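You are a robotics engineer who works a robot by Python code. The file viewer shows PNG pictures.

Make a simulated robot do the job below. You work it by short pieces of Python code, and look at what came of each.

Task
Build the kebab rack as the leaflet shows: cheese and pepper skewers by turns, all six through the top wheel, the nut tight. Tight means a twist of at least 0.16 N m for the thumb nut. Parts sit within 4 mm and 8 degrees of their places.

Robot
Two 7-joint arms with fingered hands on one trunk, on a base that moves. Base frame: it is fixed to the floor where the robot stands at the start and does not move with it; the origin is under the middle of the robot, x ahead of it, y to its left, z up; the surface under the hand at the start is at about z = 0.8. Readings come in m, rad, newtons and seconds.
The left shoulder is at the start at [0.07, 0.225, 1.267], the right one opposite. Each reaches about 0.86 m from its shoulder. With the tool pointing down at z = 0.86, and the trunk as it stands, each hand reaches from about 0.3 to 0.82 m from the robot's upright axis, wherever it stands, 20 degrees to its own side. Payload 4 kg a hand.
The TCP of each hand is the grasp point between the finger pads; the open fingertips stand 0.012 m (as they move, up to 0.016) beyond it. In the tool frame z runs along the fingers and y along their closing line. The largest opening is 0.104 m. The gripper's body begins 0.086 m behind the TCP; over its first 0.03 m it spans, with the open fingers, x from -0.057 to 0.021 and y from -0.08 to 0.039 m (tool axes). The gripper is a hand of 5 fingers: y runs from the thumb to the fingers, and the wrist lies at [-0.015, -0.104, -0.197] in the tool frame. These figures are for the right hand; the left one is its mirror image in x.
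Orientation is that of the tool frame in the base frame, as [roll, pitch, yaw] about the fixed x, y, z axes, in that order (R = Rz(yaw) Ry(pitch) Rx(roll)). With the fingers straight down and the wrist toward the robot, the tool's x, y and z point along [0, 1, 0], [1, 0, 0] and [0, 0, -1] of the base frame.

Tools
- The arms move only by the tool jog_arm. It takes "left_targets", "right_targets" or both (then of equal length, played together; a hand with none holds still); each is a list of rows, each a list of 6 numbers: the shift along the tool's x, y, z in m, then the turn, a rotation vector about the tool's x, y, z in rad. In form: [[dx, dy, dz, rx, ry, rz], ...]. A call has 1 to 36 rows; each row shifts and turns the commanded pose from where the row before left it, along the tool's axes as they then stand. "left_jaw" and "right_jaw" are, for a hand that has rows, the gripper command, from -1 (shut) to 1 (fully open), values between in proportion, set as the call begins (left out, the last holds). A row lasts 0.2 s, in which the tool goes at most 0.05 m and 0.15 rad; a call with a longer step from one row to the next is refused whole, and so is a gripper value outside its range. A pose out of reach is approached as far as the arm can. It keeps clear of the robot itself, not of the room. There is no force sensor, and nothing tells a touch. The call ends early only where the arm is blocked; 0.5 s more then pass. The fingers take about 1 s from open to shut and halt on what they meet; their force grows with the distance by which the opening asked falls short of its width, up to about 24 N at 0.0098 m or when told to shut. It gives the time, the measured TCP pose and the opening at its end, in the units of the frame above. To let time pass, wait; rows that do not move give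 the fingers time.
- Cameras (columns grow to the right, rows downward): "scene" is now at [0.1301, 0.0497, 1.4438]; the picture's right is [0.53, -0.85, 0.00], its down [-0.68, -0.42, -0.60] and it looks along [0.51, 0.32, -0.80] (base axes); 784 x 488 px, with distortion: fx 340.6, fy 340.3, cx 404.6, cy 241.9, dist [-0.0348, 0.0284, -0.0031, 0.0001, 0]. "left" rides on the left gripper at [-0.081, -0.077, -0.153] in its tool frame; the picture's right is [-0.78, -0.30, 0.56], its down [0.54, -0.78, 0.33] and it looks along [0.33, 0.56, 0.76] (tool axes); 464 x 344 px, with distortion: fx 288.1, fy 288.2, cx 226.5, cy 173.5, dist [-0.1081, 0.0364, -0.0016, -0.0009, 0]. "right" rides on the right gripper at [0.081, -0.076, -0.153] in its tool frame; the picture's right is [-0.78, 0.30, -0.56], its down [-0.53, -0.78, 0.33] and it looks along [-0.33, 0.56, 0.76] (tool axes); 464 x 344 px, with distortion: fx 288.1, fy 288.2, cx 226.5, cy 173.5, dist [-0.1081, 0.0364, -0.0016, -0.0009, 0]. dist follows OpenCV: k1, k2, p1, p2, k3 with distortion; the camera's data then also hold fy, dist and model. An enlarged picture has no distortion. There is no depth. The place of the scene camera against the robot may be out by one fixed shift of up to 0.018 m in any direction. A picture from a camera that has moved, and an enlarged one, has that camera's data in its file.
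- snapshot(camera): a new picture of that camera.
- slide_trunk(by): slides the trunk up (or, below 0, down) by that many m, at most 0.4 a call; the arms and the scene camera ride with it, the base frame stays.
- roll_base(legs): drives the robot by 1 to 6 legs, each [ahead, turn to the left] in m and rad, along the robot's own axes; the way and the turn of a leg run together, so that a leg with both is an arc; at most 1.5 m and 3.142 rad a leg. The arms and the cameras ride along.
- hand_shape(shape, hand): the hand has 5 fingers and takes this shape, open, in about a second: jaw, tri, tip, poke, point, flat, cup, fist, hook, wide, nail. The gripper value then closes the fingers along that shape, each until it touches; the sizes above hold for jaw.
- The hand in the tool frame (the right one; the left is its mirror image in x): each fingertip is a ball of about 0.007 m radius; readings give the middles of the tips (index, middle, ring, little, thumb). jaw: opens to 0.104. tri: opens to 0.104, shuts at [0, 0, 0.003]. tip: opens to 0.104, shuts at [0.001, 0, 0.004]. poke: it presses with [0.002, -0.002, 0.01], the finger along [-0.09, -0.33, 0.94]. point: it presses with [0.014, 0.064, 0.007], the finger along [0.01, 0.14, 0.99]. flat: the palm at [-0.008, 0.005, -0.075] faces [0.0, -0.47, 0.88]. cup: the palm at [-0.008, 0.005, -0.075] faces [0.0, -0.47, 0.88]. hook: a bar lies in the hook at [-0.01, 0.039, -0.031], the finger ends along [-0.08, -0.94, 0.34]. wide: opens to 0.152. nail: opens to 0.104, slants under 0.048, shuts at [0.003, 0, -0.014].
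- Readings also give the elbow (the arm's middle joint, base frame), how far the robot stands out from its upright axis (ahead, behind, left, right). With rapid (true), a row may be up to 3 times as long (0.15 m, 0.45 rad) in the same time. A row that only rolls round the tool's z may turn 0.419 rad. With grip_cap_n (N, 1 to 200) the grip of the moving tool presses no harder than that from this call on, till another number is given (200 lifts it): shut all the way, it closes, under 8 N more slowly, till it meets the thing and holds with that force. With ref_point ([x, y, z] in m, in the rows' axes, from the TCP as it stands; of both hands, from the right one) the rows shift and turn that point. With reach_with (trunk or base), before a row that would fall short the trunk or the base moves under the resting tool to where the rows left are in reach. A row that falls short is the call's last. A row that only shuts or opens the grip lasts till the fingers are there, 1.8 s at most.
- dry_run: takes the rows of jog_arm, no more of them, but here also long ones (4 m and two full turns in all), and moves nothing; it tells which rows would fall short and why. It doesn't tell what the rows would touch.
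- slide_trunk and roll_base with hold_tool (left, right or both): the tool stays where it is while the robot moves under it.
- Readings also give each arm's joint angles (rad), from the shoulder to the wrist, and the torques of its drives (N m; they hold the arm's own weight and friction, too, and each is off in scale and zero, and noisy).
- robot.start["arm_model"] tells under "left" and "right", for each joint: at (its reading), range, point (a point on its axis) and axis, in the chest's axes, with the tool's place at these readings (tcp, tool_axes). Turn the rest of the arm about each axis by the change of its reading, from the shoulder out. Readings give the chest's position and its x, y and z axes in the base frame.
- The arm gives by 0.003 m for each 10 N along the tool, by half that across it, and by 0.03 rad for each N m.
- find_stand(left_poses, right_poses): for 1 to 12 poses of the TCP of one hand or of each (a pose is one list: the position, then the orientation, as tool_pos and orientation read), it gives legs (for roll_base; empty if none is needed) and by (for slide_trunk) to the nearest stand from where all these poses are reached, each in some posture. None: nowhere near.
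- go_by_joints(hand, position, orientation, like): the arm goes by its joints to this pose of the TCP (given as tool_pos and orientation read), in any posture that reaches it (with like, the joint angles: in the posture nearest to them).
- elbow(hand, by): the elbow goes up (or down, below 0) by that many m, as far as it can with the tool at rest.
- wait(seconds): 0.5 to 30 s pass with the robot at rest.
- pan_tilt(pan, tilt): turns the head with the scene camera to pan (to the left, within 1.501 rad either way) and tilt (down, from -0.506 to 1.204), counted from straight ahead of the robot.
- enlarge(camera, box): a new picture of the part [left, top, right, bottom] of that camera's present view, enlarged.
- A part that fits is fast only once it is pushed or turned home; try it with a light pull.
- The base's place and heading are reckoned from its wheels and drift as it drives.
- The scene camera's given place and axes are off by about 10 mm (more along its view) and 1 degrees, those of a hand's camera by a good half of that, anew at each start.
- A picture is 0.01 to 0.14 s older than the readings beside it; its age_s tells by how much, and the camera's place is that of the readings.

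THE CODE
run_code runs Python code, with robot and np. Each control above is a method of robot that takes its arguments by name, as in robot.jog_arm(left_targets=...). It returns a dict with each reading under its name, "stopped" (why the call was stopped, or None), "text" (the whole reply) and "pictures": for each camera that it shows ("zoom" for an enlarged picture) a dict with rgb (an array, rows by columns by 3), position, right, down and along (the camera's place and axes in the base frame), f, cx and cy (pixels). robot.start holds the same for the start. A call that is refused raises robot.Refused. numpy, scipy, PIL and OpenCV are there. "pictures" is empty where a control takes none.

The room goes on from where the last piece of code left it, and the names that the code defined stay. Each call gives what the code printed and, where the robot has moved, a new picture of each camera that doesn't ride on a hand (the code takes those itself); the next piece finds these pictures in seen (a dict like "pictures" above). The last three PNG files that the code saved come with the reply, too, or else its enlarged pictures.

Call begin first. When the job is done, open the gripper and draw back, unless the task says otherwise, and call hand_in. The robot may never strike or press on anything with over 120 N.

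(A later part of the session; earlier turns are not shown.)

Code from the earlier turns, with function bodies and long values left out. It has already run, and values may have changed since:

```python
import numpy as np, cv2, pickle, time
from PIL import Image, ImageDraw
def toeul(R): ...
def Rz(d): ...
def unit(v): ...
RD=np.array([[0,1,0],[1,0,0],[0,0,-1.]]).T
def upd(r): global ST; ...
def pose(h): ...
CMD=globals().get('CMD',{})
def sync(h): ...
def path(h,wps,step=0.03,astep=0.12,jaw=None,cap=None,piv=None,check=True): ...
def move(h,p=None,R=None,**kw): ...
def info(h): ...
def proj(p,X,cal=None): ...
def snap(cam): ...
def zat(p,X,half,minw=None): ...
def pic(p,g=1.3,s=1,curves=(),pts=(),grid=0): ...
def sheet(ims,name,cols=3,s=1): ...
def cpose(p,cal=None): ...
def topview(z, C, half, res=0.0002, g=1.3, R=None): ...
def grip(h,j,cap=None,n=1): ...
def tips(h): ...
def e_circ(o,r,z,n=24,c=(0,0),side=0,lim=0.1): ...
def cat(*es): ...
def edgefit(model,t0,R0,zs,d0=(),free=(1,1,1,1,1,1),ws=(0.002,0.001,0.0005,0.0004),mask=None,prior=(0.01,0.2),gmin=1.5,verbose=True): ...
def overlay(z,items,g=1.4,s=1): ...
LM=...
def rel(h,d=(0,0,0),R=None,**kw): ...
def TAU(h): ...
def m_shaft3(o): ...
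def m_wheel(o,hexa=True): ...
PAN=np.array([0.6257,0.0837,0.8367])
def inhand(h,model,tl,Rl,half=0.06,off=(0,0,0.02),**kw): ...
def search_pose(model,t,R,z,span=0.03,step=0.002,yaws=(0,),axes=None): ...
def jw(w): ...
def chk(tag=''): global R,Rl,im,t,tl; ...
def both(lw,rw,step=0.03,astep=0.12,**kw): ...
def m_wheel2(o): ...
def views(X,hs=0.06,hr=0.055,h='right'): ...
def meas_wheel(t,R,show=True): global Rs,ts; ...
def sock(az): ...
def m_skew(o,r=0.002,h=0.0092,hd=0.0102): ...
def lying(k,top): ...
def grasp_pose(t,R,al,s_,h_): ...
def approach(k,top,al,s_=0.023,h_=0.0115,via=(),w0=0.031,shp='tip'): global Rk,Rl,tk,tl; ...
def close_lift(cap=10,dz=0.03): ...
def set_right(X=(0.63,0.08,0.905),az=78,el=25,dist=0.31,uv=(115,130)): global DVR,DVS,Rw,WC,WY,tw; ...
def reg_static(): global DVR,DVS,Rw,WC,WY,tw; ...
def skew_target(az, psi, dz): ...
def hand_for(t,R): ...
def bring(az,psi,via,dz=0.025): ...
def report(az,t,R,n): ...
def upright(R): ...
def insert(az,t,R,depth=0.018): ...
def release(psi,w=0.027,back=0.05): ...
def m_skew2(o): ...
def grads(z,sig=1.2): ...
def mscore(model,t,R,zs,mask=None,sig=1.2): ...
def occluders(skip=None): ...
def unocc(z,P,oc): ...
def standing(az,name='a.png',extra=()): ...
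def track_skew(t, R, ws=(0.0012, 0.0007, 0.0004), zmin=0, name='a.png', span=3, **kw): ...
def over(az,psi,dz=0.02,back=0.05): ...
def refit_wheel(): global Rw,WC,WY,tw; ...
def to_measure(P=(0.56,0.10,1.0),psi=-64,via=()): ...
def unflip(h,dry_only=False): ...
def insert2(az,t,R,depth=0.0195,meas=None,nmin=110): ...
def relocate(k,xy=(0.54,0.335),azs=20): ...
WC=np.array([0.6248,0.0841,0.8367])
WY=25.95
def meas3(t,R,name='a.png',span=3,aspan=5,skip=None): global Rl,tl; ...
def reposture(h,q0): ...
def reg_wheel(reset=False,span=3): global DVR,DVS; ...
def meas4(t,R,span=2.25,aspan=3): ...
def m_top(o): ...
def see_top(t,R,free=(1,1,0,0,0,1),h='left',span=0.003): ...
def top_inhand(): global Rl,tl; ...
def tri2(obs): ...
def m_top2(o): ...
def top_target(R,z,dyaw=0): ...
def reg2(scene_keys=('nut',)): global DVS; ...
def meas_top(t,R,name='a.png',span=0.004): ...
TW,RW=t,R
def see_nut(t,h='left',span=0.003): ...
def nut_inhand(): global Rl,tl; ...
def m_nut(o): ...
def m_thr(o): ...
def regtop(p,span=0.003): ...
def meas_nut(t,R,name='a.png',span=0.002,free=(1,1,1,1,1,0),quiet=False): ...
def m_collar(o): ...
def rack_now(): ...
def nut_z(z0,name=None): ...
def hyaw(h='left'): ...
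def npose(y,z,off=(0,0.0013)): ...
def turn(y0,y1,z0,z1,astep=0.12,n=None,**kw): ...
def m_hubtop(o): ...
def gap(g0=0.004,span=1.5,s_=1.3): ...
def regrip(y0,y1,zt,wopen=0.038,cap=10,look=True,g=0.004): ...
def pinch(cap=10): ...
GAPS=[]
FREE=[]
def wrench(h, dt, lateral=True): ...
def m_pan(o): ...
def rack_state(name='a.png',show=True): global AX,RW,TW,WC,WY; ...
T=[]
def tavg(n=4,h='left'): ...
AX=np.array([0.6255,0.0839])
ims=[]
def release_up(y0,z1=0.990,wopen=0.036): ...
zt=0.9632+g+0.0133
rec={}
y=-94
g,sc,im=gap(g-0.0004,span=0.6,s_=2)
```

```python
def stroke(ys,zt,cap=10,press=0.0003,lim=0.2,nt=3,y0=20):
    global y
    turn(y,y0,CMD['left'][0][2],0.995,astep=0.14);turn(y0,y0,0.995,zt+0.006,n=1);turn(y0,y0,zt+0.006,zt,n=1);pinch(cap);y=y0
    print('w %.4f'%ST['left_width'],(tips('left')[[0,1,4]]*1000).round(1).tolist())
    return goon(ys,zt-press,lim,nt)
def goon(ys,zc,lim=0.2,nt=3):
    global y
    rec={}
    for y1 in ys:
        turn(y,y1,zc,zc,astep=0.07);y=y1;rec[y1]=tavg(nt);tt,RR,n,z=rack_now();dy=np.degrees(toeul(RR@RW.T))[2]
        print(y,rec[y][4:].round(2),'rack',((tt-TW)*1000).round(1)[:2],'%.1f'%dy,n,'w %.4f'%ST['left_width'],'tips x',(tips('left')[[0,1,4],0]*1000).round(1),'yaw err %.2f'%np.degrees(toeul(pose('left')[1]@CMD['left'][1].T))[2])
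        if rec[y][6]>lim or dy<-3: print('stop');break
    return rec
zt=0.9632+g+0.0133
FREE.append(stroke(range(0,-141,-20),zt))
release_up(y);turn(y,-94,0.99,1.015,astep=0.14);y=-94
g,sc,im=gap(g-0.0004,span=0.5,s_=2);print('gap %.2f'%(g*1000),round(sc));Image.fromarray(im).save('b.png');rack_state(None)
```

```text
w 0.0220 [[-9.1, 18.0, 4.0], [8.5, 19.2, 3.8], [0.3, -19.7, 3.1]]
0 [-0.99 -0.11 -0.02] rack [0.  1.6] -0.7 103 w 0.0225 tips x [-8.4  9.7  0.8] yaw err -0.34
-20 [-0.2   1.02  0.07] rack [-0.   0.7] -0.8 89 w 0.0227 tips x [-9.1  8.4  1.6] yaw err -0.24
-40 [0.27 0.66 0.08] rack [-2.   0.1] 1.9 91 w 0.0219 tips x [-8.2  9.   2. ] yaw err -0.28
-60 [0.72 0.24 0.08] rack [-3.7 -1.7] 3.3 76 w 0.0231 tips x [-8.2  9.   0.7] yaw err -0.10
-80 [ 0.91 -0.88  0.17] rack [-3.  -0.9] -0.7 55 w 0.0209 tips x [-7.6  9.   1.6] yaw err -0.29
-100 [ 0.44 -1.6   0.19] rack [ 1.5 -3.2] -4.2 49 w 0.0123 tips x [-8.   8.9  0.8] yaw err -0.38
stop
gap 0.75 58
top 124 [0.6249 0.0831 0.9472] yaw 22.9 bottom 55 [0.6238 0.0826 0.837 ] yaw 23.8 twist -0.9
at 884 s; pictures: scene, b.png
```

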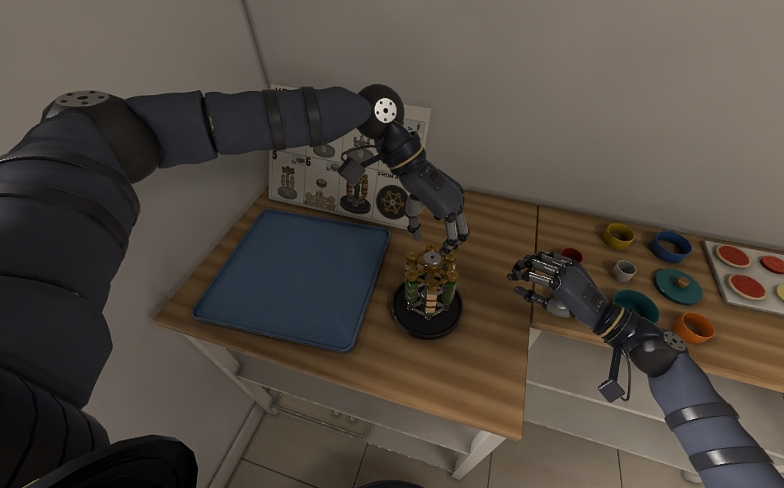

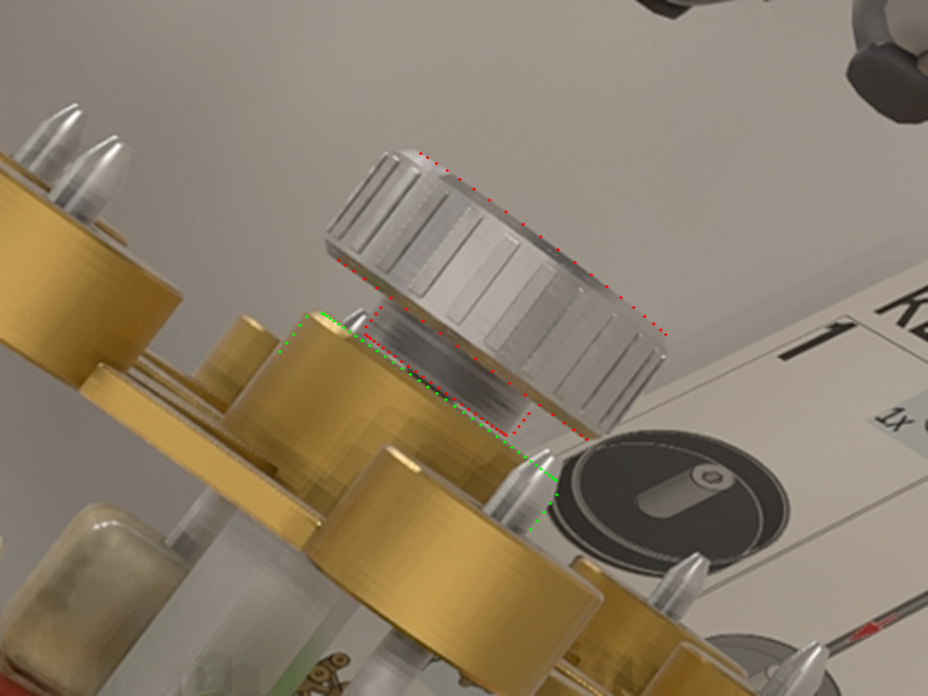

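```python
r_=snap('right');print(cpose(r_)[0]);X=np.array([TW[0],TW[1],0.9635])
z=zat(r_,X,0.012);print(z['f'],z['rgb'].shape)
def sideview(z,X,hw=0.018,hh=0.008,res=0.00003):
    sd=unit(np.cross(X-cpose(z)[0],[0,0,1]));u=np.arange(-hw,hw,res);v=np.arange(hh,-hh,-res);U,V=np.meshgrid(u,v)
    P=X+U[...,None]*sd+V[...,None]*np.array([0,0,1.]);uv=proj(z,P.reshape(-1,3)).reshape(*U.shape,2).astype(np.float32)
    im=cv2.remap(z['rgb'],uv[...,0],uv[...,1],cv2.INTER_CUBIC);im=np.clip(im*1.3,0,255).astype(np.uint8)
    for k in range(-int(hh*1000),int(hh*1000)+1): yy=int((hh-k*0.001)/res);cv2.line(im,(0,yy),(25 if k else 60,yy),(255,0,0),1)
    return im
Image.fromarray(sideview(z,X,hh=0.01)).save('a.png')
```

```text
[ 0.515  -0.2184  0.9677]
1682.4 (348, 464, 3)
at 884 s; pictures: a.png
```

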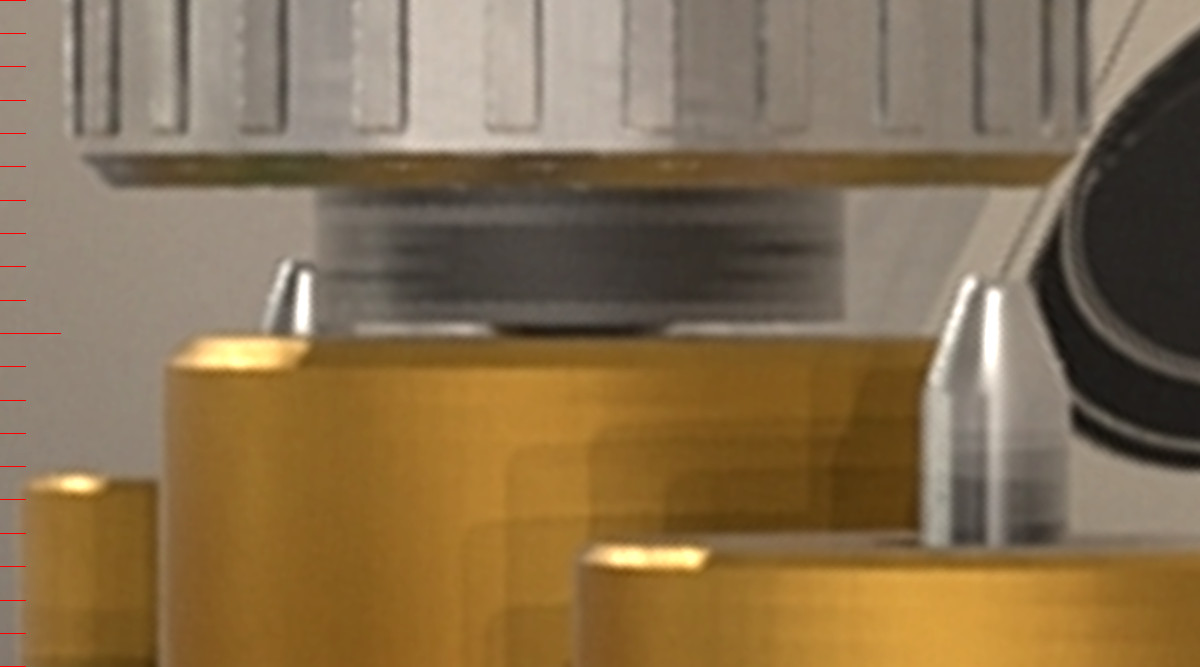

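```python
AX=TW[:2]-[0.0003,0.0002];ZN=0.9637
YS=[0,-4,-8,-12,-16,-20,-24,-28]
def side():
    r_=snap('right');X=np.array([TW[0],TW[1],0.9675]);z=zat(r_,X,0.016);return sideview(z,X,hw=0.024,hh=0.0145,res=0.00006)
zt=ZN+0.0115
turn(y,10,CMD['left'][0][2],0.995,astep=0.14);y=10
BASE={}
for y1 in [4]+YS:
    turn(y,y1,0.995,0.995,astep=0.05);y=y1;BASE[y1]=tavg(6)
turn(y,8,0.995,0.995,astep=0.14);y=8;turn(y,y,0.995,zt+0.005,n=1);turn(y,y,zt+0.005,zt,n=1);turn(8,4,zt,zt);y=4;B0=tavg(6);s0=side()
for w in (0.031,0.026): grip('left',jw(w),cap=12,n=2)
grip('left',-1,cap=12,n=2);s1=side();print('w %.4f'%ST['left_width'],(tips('left')[[0,1,4]]*1000).round(1).tolist(),wrench('left',tavg(4)-B0).round(2));info('left')
l_=snap('left');sheet([s0,s1,pic(zat(l_,[AX[0],AX[1],0.975],0.03),s=1.4)],'a.png',2)
print(np.array([BASE[a] for a in BASE]).round(2),B0.round(2))
```

```text
w 0.0231 [[-8.8, 20.1, 3.7], [8.6, 18.8, 2.7], [-0.2, -19.4, 3.6]] [-0.2   0.24  0.05  0.  ]
left pos [0.6246 0.0859 0.9795] err mm [1.26 3.09 4.29] deg [-0.23  0.27 -0.17] w 0.0233 elbow [0.431, 0.3852, 1.2369] q [ 1.46  0.76 -1.75  2.07  0.72 -1.32  1.55] chest [0.1102, -0.051, 1.2692] out [0.591, 0.27, 0.505, 0.447]
[[13.71  0.02  7.05  1.17 -0.77  0.01  0.08]
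 [13.57  0.02  7.15  1.07 -0.74  0.08  0.08]
 [13.34  0.07  7.13  1.03 -0.74  0.14  0.08]
 [13.34  0.08  7.13  1.09 -0.72  0.19  0.08]
 [13.42 -0.16  7.26  0.98 -0.66  0.24  0.1 ]
 [13.32 -0.16  7.32  0.9  -0.62  0.28  0.1 ]
 [13.19 -0.03  7.34  0.98 -0.61  0.34  0.06]
 [13.27 -0.04  7.41  0.86 -0.52  0.4   0.08]
 [13.04 -0.21  7.56  0.8  -0.49  0.45  0.11]] [13.64  0.07  7.14  1.2  -0.76  0.03  0.08]
at 928 s; pictures: scene, a.png
```

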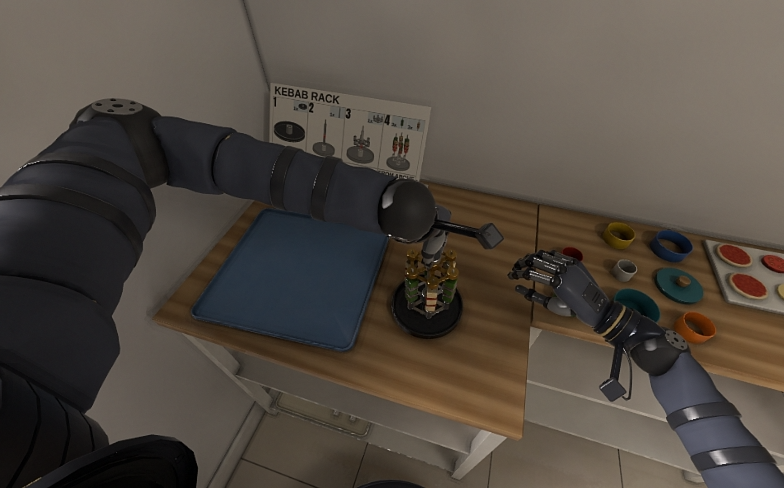

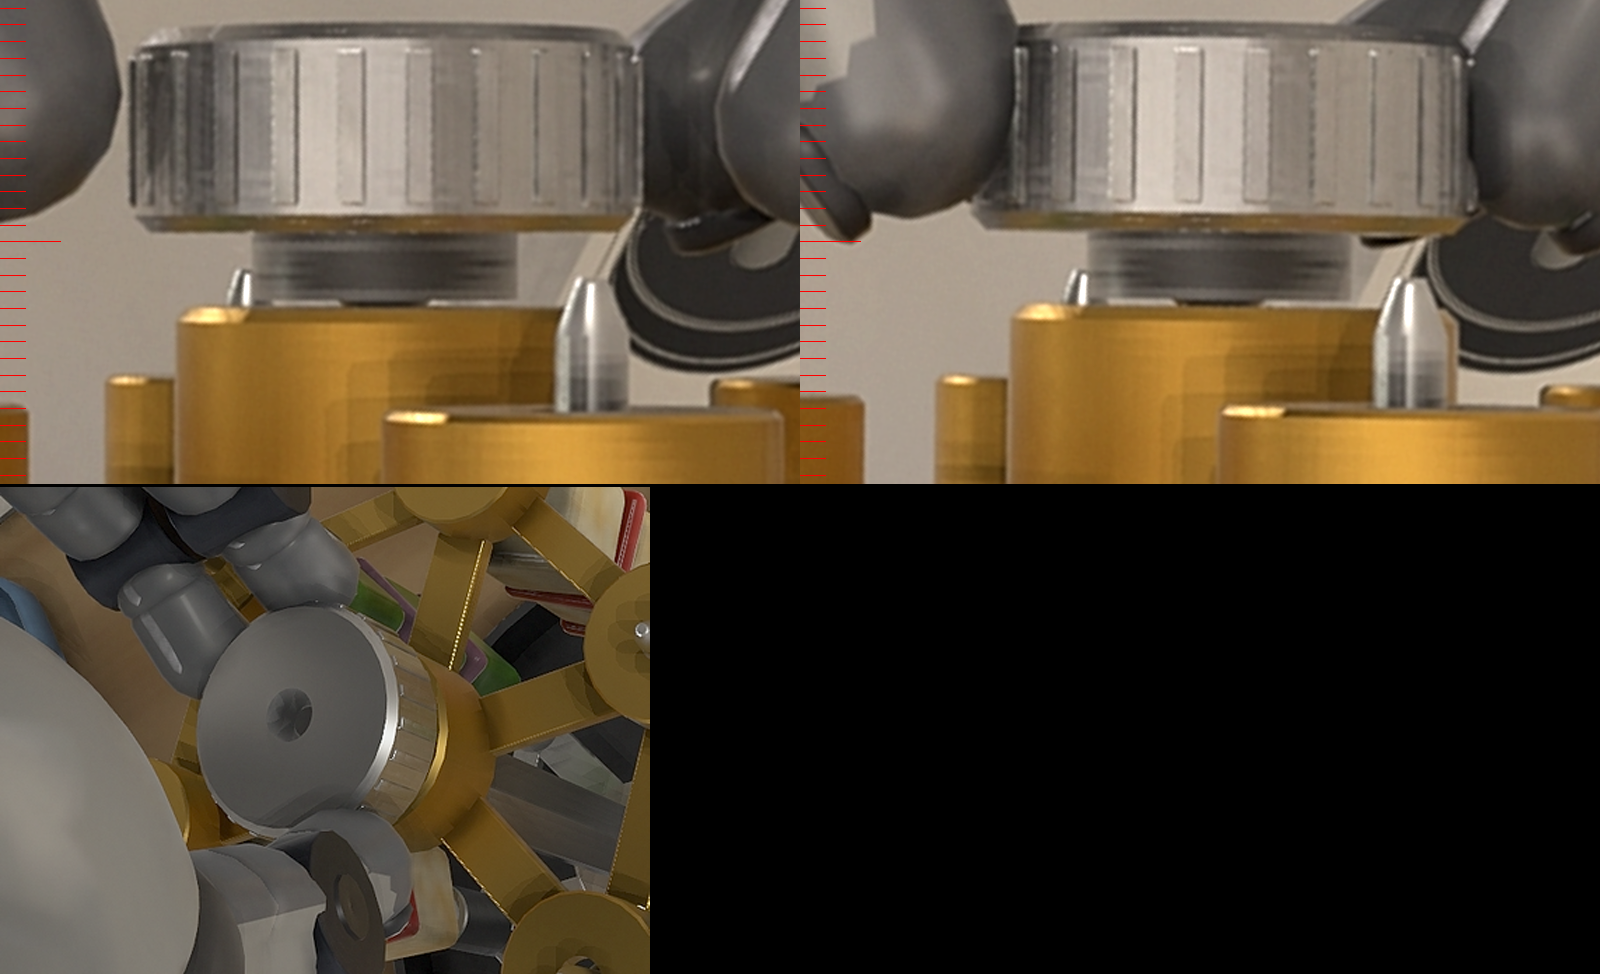

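```python
grip('left',jw(0.036),n=3);sync('left');rel('left',[0,0,0.02],step=0.006)
upd(robot.elbow(hand='left',by=-0.07));sync('left');info('left')
def settle(y_,z_,n=3,tol=0.0006):
    # bring the measured TCP to the nominal pose; the remaining command offset is kept in OFF
    p,R=npose(y_,z_)
    for i in range(n):
        pm,Rm=pose('left');e=p-pm;D=R@Rm.T
        if np.abs(e).max()<tol and np.abs(toeul(D)).max()<0.008: break
        move('left',CMD['left'][0]+e*0.8,D@CMD['left'][1] if np.abs(toeul(D)).max()>0.008 else CMD['left'][1],step=0.003,check=False)
    print('settled',((pose('left')[0]-p)*1000).round(1));CMD['left']=(p,R)
rack_state(None);AX=TW[:2]-[0.0003,0.0002]
turn(4,4,0.995,0.995,n=1);settle(4,0.995);BASE={}
for y1 in YS:
    turn(y,y1,0.995,0.995,astep=0.05);y=y1;BASE[y1]=tavg(6)
turn(y,8,0.995,0.995,astep=0.14);y=8;turn(y,y,0.995,zt+0.005,n=1);settle(8,zt+0.005);turn(y,y,zt+0.005,zt,n=1);turn(8,4,zt,zt);y=4;settle(4,zt,n=2);B0=tavg(6);s0=side();info('left')
l_=snap('left');sheet([s0,pic(zat(l_,[AX[0],AX[1],0.975],0.03),s=1.4)],'a.png',2)
```

```text
left pos [0.6244 0.0866 1.0002] err mm [0. 0. 0.] deg [0. 0. 0.] w 0.0356 elbow [0.4151, 0.3834, 1.1794] q [ 1.2   0.76 -1.38  2.09  0.69 -1.5   1.36] chest [0.1113, -0.0505, 1.2676] out [0.591, 0.27, 0.507, 0.448]
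top 105 [0.6253 0.0827 0.9472] yaw 22.8 bottom 52 [0.6243 0.0831 0.837 ] yaw 23.8 twist -1.0
settled [-2.4 -0.  -0.9]
settled [-0.1 -0.1  1.3]
settled [ 0.3 -0.5 -0.4]
left pos [0.624  0.0819 0.9746] err mm [ 0.28 -0.52 -0.55] deg [ 0.18 -0.08 -0.15] w 0.0356 elbow [0.4157, 0.3827, 1.1653] q [ 1.15  0.74 -1.4   2.07  0.61 -1.48  1.38] chest [0.1099, -0.0512, 1.2684] out [0.591, 0.27, 0.501, 0.447]
at 970 s; pictures: scene, a.png
```

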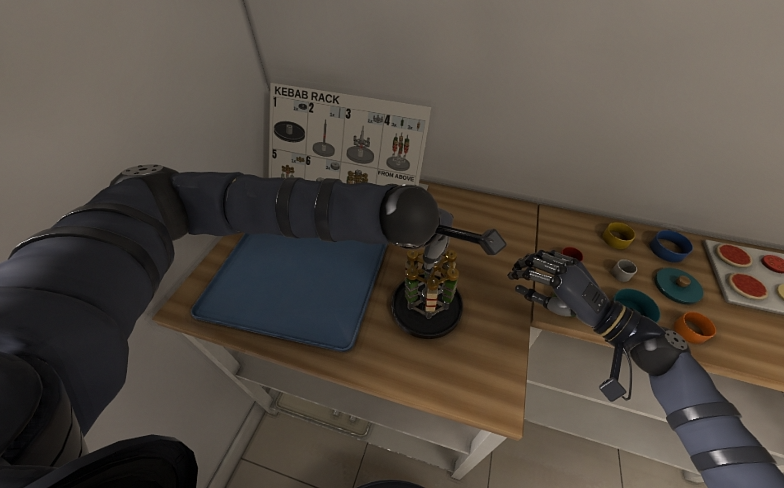

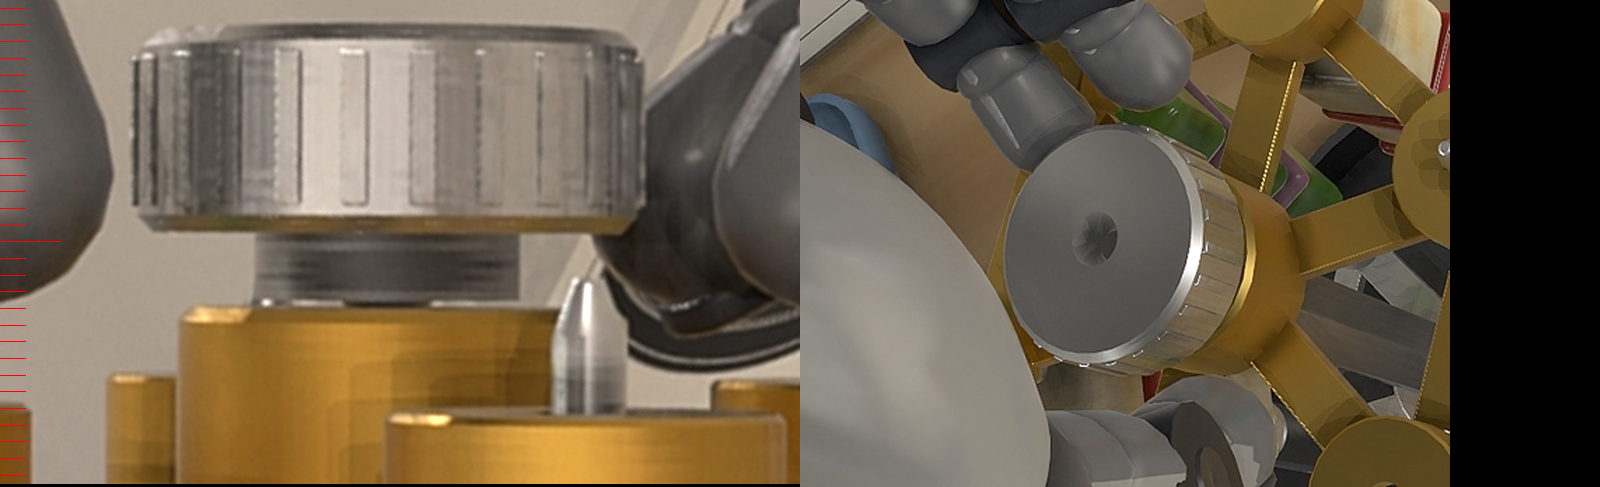

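```python
zt=ZN+0.0133;turn(4,6,ZN+0.0115,zt+0.0005,n=1);turn(6,4,zt+0.0005,zt,n=1);info('left')
for w in (0.031,0.026): grip('left',jw(w),cap=12,n=2)
grip('left',-1,cap=12,n=2);print('w %.4f'%ST['left_width'],(tips('left')[[0,1,4]]*1000).round(1).tolist())
def lab(im,s):
    im=im.copy();cv2.putText(im,s,(40,30),cv2.FONT_HERSHEY_SIMPLEX,0.9,(255,255,0),2);return im
SV=[lab(side(),'4')]
for y1 in YS:
    turn(y,y1,zt,zt,astep=0.05);y=y1;dt=tavg(6)-BASE[y1];W=wrench('left',dt);SV.append(lab(side(),str(y)))
    print(y,dt[4:].round(2),'F',W[:3].round(1),'Mz %.2f'%W[3],'w %.4f'%ST['left_width'],'tips x',(tips('left')[[0,1,4],0]*1000).round(1),'err',((pose('left')[0]-CMD['left'][0])*1000).round(1))
    if abs(W[3])>0.3 or np.linalg.norm(W[:2])>5: break
sheet([cv2.resize(a,None,fx=0.75,fy=0.75,interpolation=cv2.INTER_AREA) for a in SV],'a.png',3)
```

```text
left pos [0.624  0.0805 0.976 ] err mm [ 0.29 -1.88 -0.96] deg [ 0.35 -0.12 -0.24] w 0.0356 elbow [0.4163, 0.3789, 1.164] q [ 1.15  0.74 -1.4   2.07  0.61 -1.48  1.37] chest [0.1102, -0.0502, 1.2689] out [0.591, 0.27, 0.5, 0.447]
w 0.0226 [[-8.0, 16.6, 3.6], [9.3, 19.0, 3.4], [0.7, -19.5, 3.1]]
0 [ 0.02  0.03 -0.  ] F [-0.3 -0.1  0.4] Mz -0.01 w 0.0240 tips x [-9.4  9.3 -1.7] err [ 1.2 -0.   0.1]
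-4 [ 0.05  0.17 -0.02] F [-0.2 -0.7 -0. ] Mz -0.05 w 0.0232 tips x [-8.8  9.6 -0.1] err [ 0.5 -1.   0.3]
-8 [ 0.07  0.4  -0.05] F [-0.  -1.6 -0. ] Mz -0.14 w 0.0229 tips x [-8.8  9.6 -0.7] err [ 0.1 -0.9  0.9]
-12 [-0.13 -0.12 -0.12] F [ 0.3  0.9 -0.1] Mz -0.11 w 0.0223 tips x [-8.8  9.6 -0.7] err [-0.  -2.3 -0.6]
-16 [-0.33 -0.2  -0.13] F [0.5 1.7 1.2] Mz -0.10 w 0.0210 tips x [-9.2  9.   0.2] err [-0.6 -3.4  1.8]
-20 [-0.5  -0.22 -0.22] F [ 1.8  1.8 -0. ] Mz -0.19 w 0.0207 tips x [-9.2  9.  -0.5] err [ 1.2 -3.2  0.5]
-24 [-0.58 -0.19 -0.24] F [2.  2.  0.5] Mz -0.20 w 0.0219 tips x [-7.9  9.  -0.5] err [-1.4 -3.  -0.4]
-28 [-0.58 -0.21 -0.26] F [ 2.3  1.9 -0.3] Mz -0.22 w 0.0218 tips x [-7.9  9.3 -1.2] err [-0.4 -2.7  0.3]
at 1000 s; pictures: scene, a.png
```

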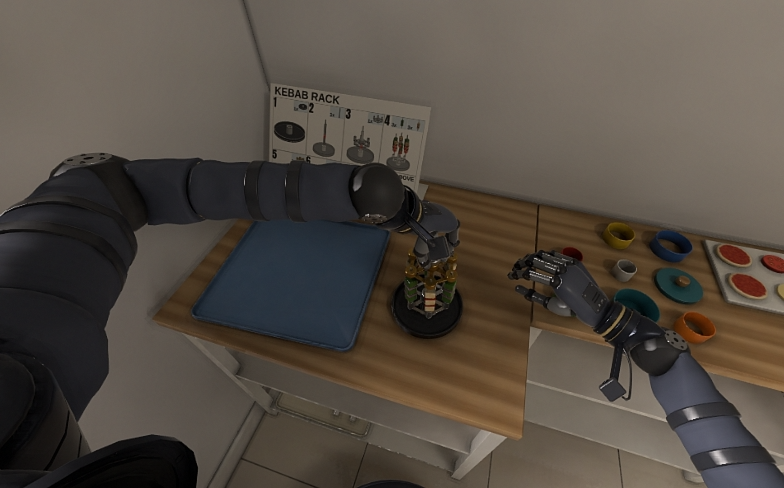

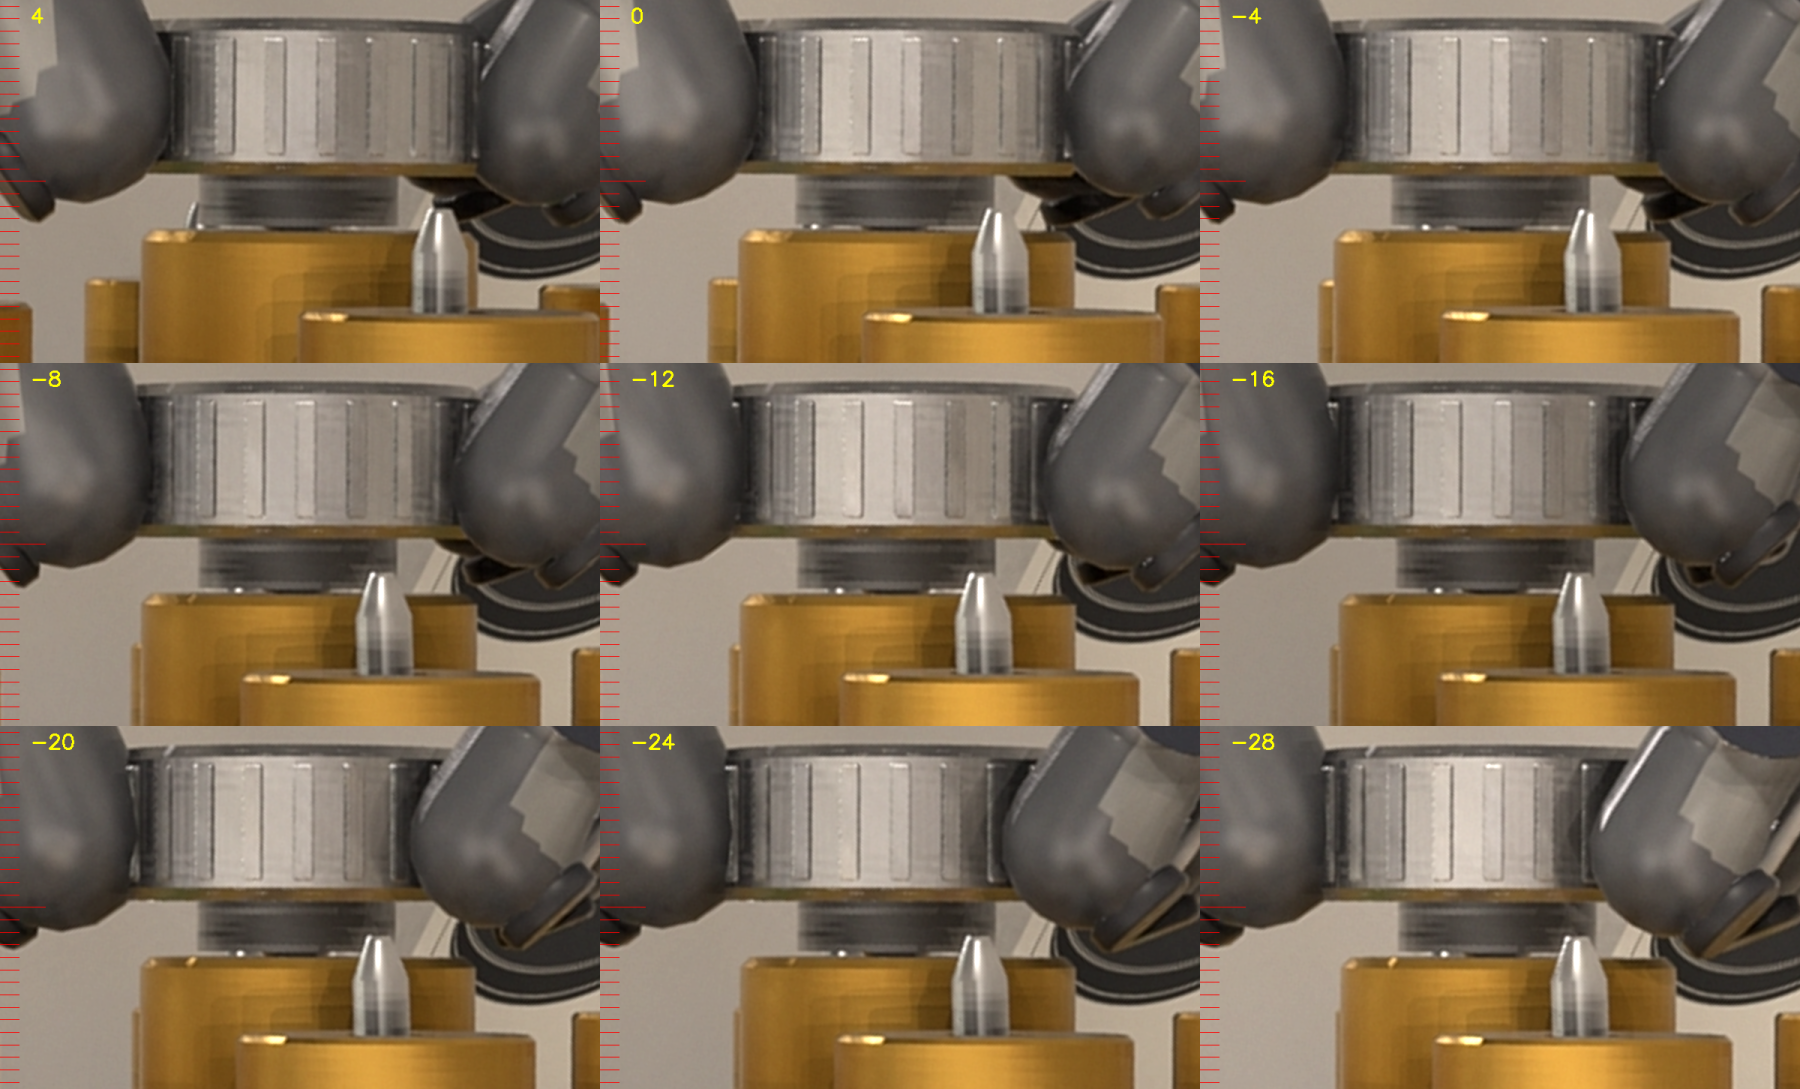

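```python
PF=np.polyfit(YS,np.array([BASE[a] for a in YS]),1)
def base(y_): return PF[0]*y_+PF[1]
grip('left',-1,cap=18,n=2);dt=tavg(6)-base(y);W=wrench('left',dt);print(y,dt[4:].round(2),W.round(2),ST['left_width'])
SV=[lab(side(),str(y))]
for y1 in (-32,-36,-40,-44,-48):
    turn(y,y1,zt,zt,astep=0.05);y=y1;dt=tavg(6)-base(y1);W=wrench('left',dt);SV.append(lab(side(),str(y)))
    print(y,dt[4:].round(2),'F',W[:3].round(1),'Mz %.2f'%W[3],'w %.4f'%ST['left_width'],'tips x',(tips('left')[[0,1,4],0]*1000).round(1),'err',((pose('left')[0]-CMD['left'][0])*1000).round(1))
    if abs(W[3])>0.33 or np.linalg.norm(W[:2])>5.5 or ST['left_width']<0.016: break
sheet([cv2.resize(a,None,fx=0.75,fy=0.75,interpolation=cv2.INTER_AREA) for a in SV],'a.png',3)
```

```text
-28 [-0.67 -0.24 -0.25] [ 2.52  2.21  0.28 -0.19] 0.021
-32 [-0.89 -0.18 -0.31] F [ 3.9  2.3 -0.3] Mz -0.24 w 0.0210 tips x [-9.4  9.8 -1.3] err [-2.2 -4.1  0.8]
-36 [-0.87 -0.05 -0.35] F [3.8 2.  0.4] Mz -0.31 w 0.0218 tips x [-8.   8.7 -1.1] err [-1.7 -2.6 -0.2]
-40 [-0.83 -0.11 -0.26] F [3.6 2.4 0.8] Mz -0.16 w 0.0184 tips x [-6.9  9.   1.1] err [-2.3 -3.7  0.3]
-44 [-0.79  0.03 -0.22] F [3.5 2.3 1.7] Mz -0.13 w 0.0170 tips x [-7.4  7.9  1.4] err [-2.9 -3.6  0. ]
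-48 [-0.92 -0.22 -0.22] F [3.8 3.4 0.9] Mz -0.06 w 0.0094 tips x [-7.2  8.  -4.5] err [-1.2 -6.9 -1.4]
at 1020 s; pictures: scene, a.png
```

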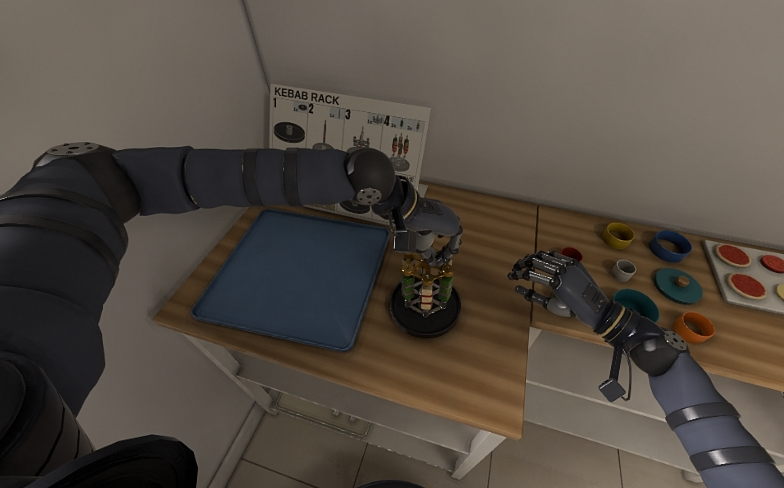

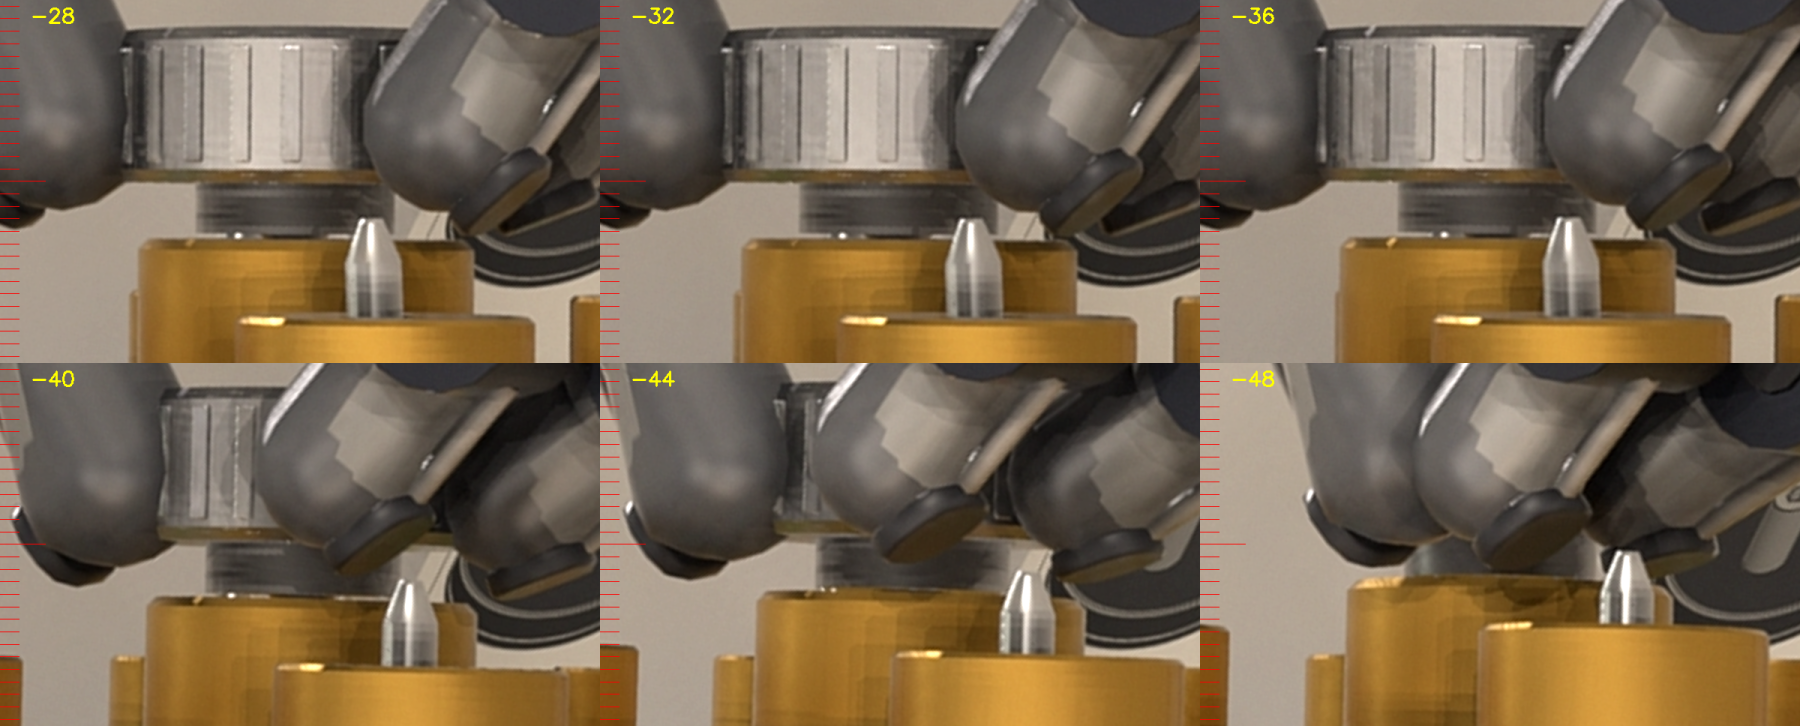

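```python
s=snap('scene');r_=snap('right');C=[WC[0],WC[1],0.89];ims=[pic(zat(s,C,0.10)),pic(zat(r_,C,0.10),s=1.4)]
for w in (0.009,0.0125,0.016,0.0195,0.023,0.0265,0.030,0.0335,0.037):
    grip('left',jw(w),n=3);print(round(ST['left_width'],4),wrench('left',TAU('left')-base(y)).round(1),end=' | ')
s=snap('scene');r_=snap('right');ims+=[pic(zat(s,C,0.10)),pic(zat(r_,C,0.10),s=1.4)];sheet(ims,'a.png',2)
```

```text
0.0085 [ 1.1  7.6 -0.2 -0.1] | 0.0144 [ 0.6  7.1 -1.1 -0.1] | 0.0172 [ 1.   1.4  0.8 -0.1] | 0.0205 [ 0.9  0.2  2.2 -0.1] | 0.0248 [ 0.2 -0.3  1.2 -0. ] | 0.0275 [-0.9  0.4  0.9 -0. ] | 0.0312 [-1.1  0.3  0.6 -0. ] | 0.0339 [-0.8  0.2  0.5 -0. ] | 0.0373 [-0.8  0.3  0.6 -0. ] |
at 1029 s; pictures: scene, a.png
```

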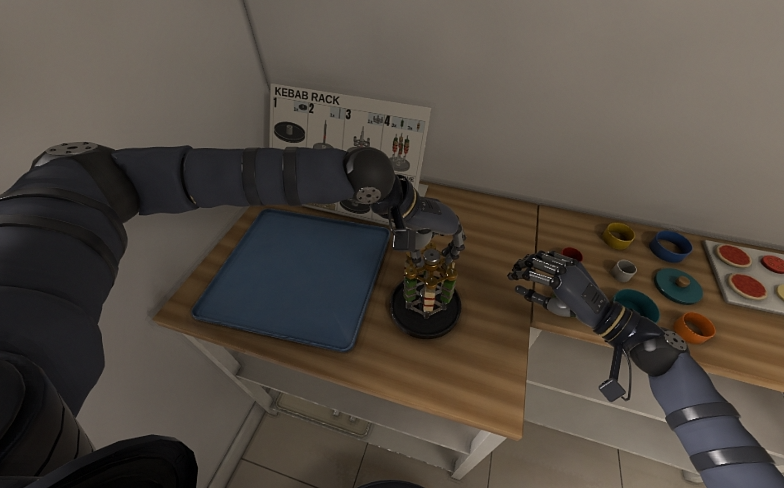

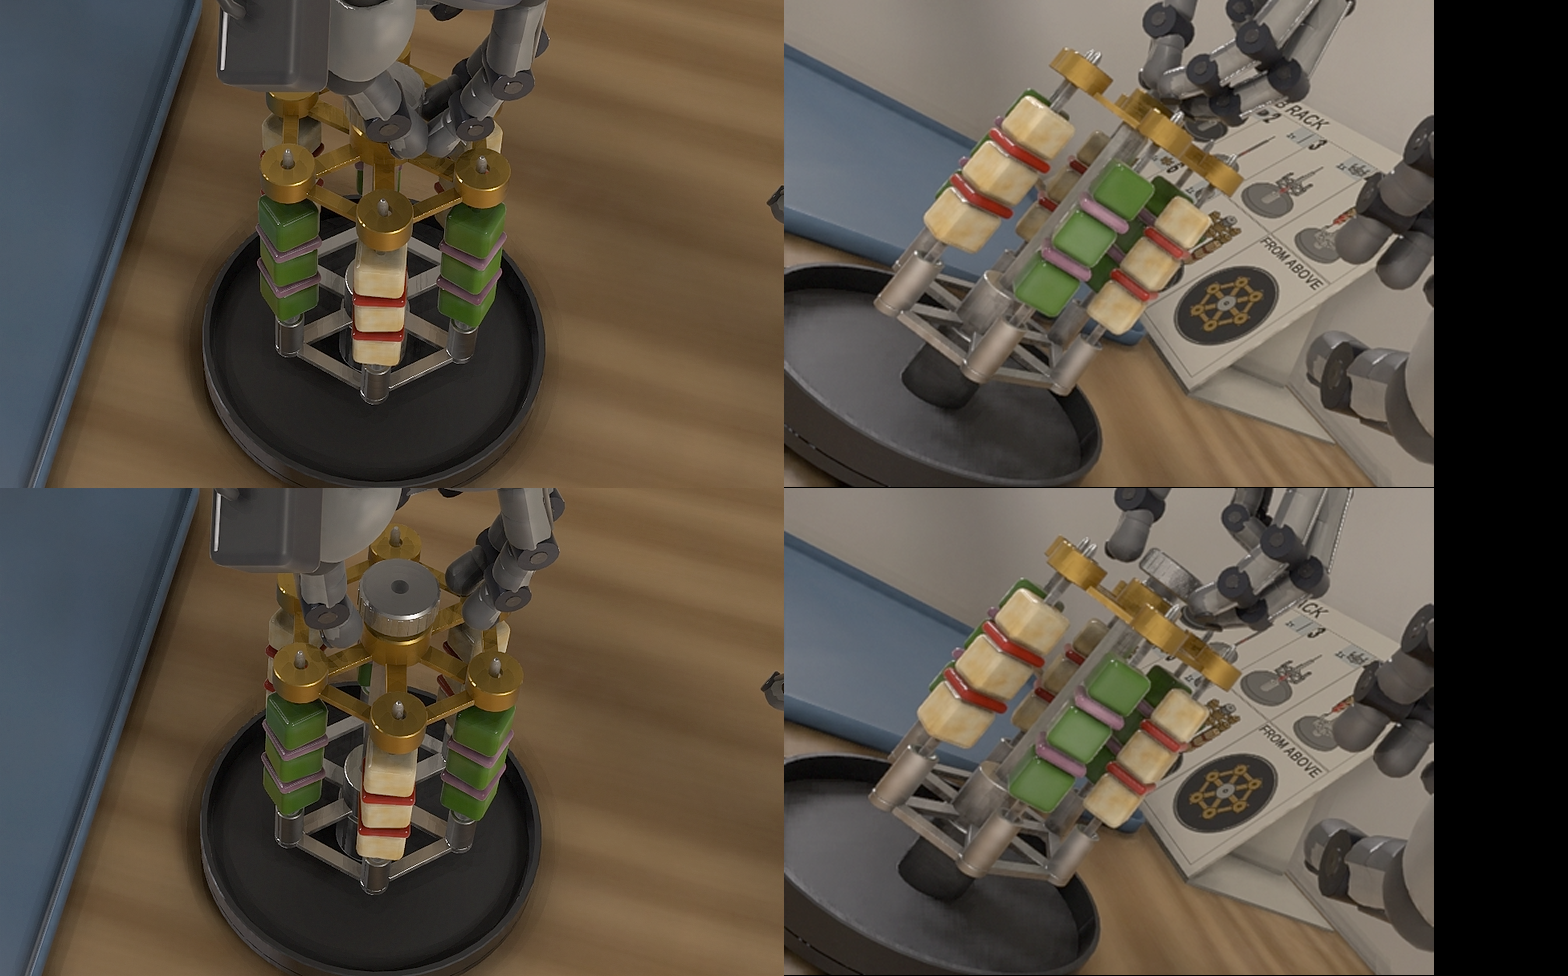

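```python
sync('left');rel('left',[0,0,0.022],step=0.005);y=hyaw();turn(y,-94,0.998,1.02,astep=0.12);y=-94;info('left')
rack_state('b.png');g,sc,im=gap(0.0006,span=0.6,s_=2);print('gap %.2f'%(g*1000),round(sc))
r_=snap('right');X=np.array([TW[0],TW[1],0.9635]);z=zat(r_,X,0.012);Image.fromarray(sideview(z,X,hh=0.01)).save('a.png')
```

```text
left pos [0.6233 0.0826 1.0198] err mm [-1.8  -1.25 -0.18] deg [-0.31 -0.23  0.01] w 0.0373 elbow [0.4158, 0.3937, 1.2124] q [ 1.32  0.8  -1.36  1.63  1.9  -1.18 -0.93] chest [0.1098, -0.0499, 1.2671] out [0.591, 0.27, 0.522, 0.447]
top 91 [0.6269 0.0852 0.9472] yaw 21.5 bottom 57 [0.6234 0.0855 0.8368] yaw 22.0 twist -0.5
gap 0.80 59
at 1033 s; pictures: scene, b.png, a.png
```

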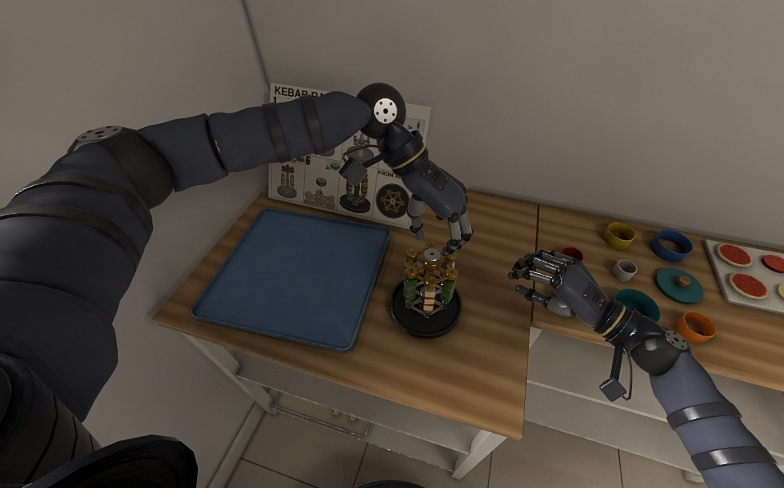

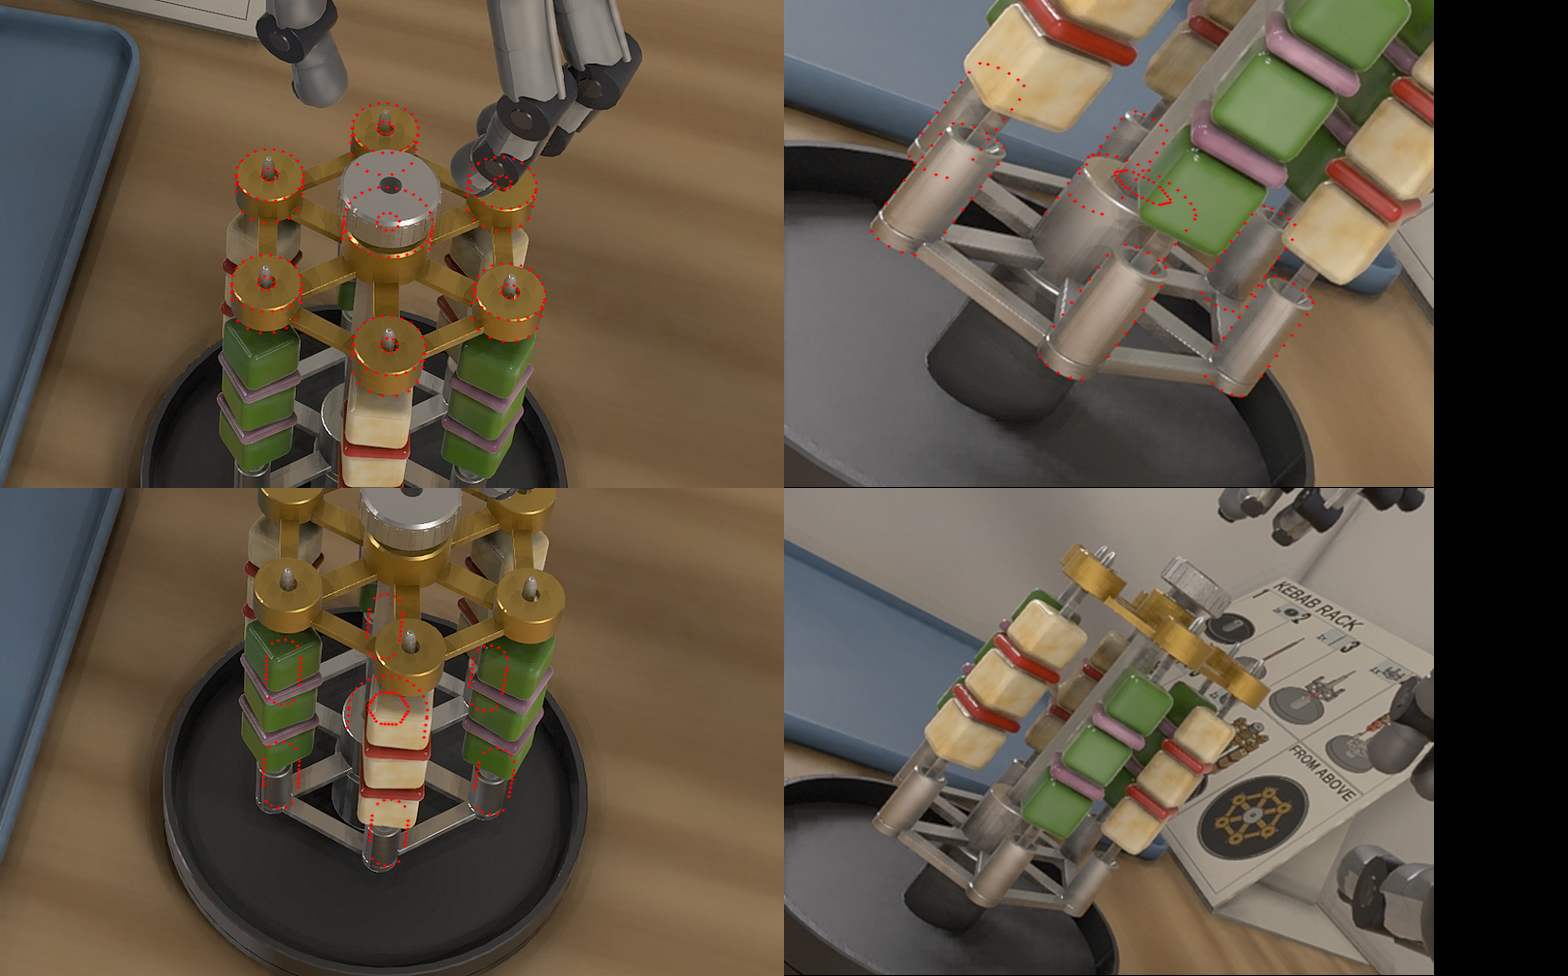

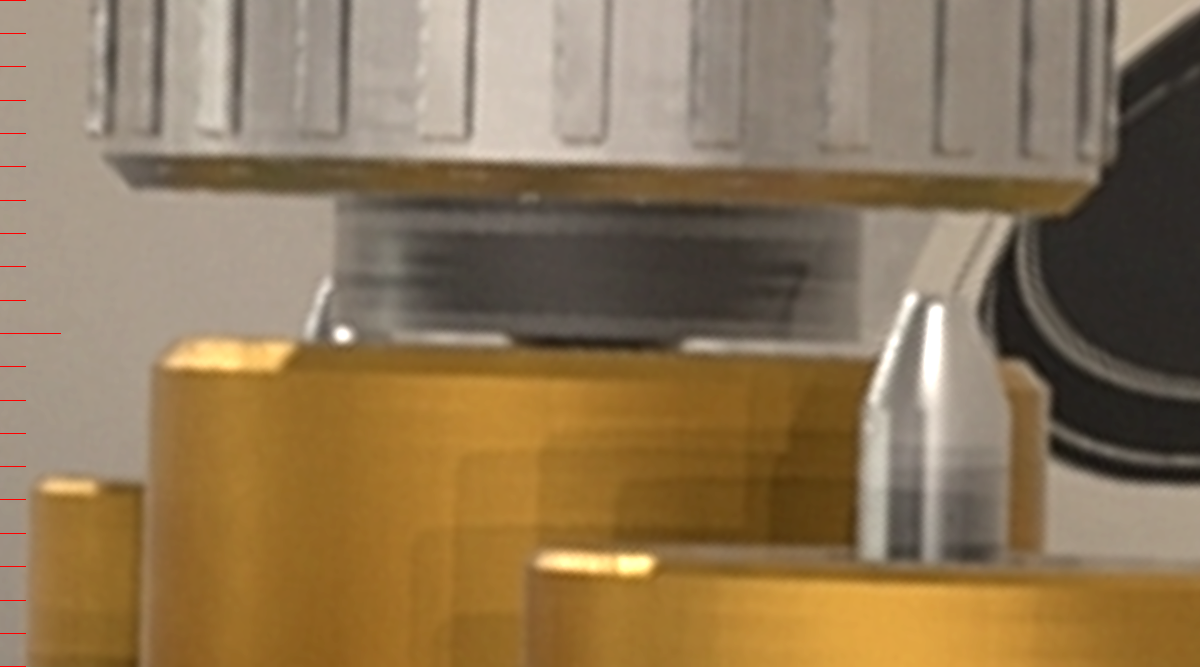

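```python
sync('left');path('left',[([0.63,0.17,1.02],Rz(-80)@RD)]);info('left')
def grab3():
    ps=[snap('scene'),snap('right'),snap('left')];return ps
ps=grab3();C=np.array([0.6235,0.0855,0.815])
ims=[pic(topview(zat(p,C,0.095),C,0.09,res=0.0003)) if False else topview(zat(p,C,0.095),C,0.09,res=0.0003) for p in (ps[0],ps[2])]
sheet(ims+[pic(zat(ps[1],C+[0,0,0.01],0.07),s=1.6),pic(zat(ps[2],C+[0,0,0.06],0.09),s=1.6)],'a.png',2)
print(LM['pan'],PAN)
```

```text
left pos [0.6308 0.1696 1.0206] err mm [ 0.83 -0.37  0.59] deg [ 0.09 -0.25 -0.31] w 0.0373 elbow [0.3655, 0.4462, 1.216] q [ 1.27  1.   -1.31  1.66  1.89 -1.14 -0.87] chest [0.11, -0.0501, 1.2671] out [0.591, 0.27, 0.566, 0.447]
(array([0.6257, 0.0837, 0.8367]), 0.015, 1, 0.025) [0.6257 0.0837 0.8367]
at 1034 s; pictures: scene, a.png
```

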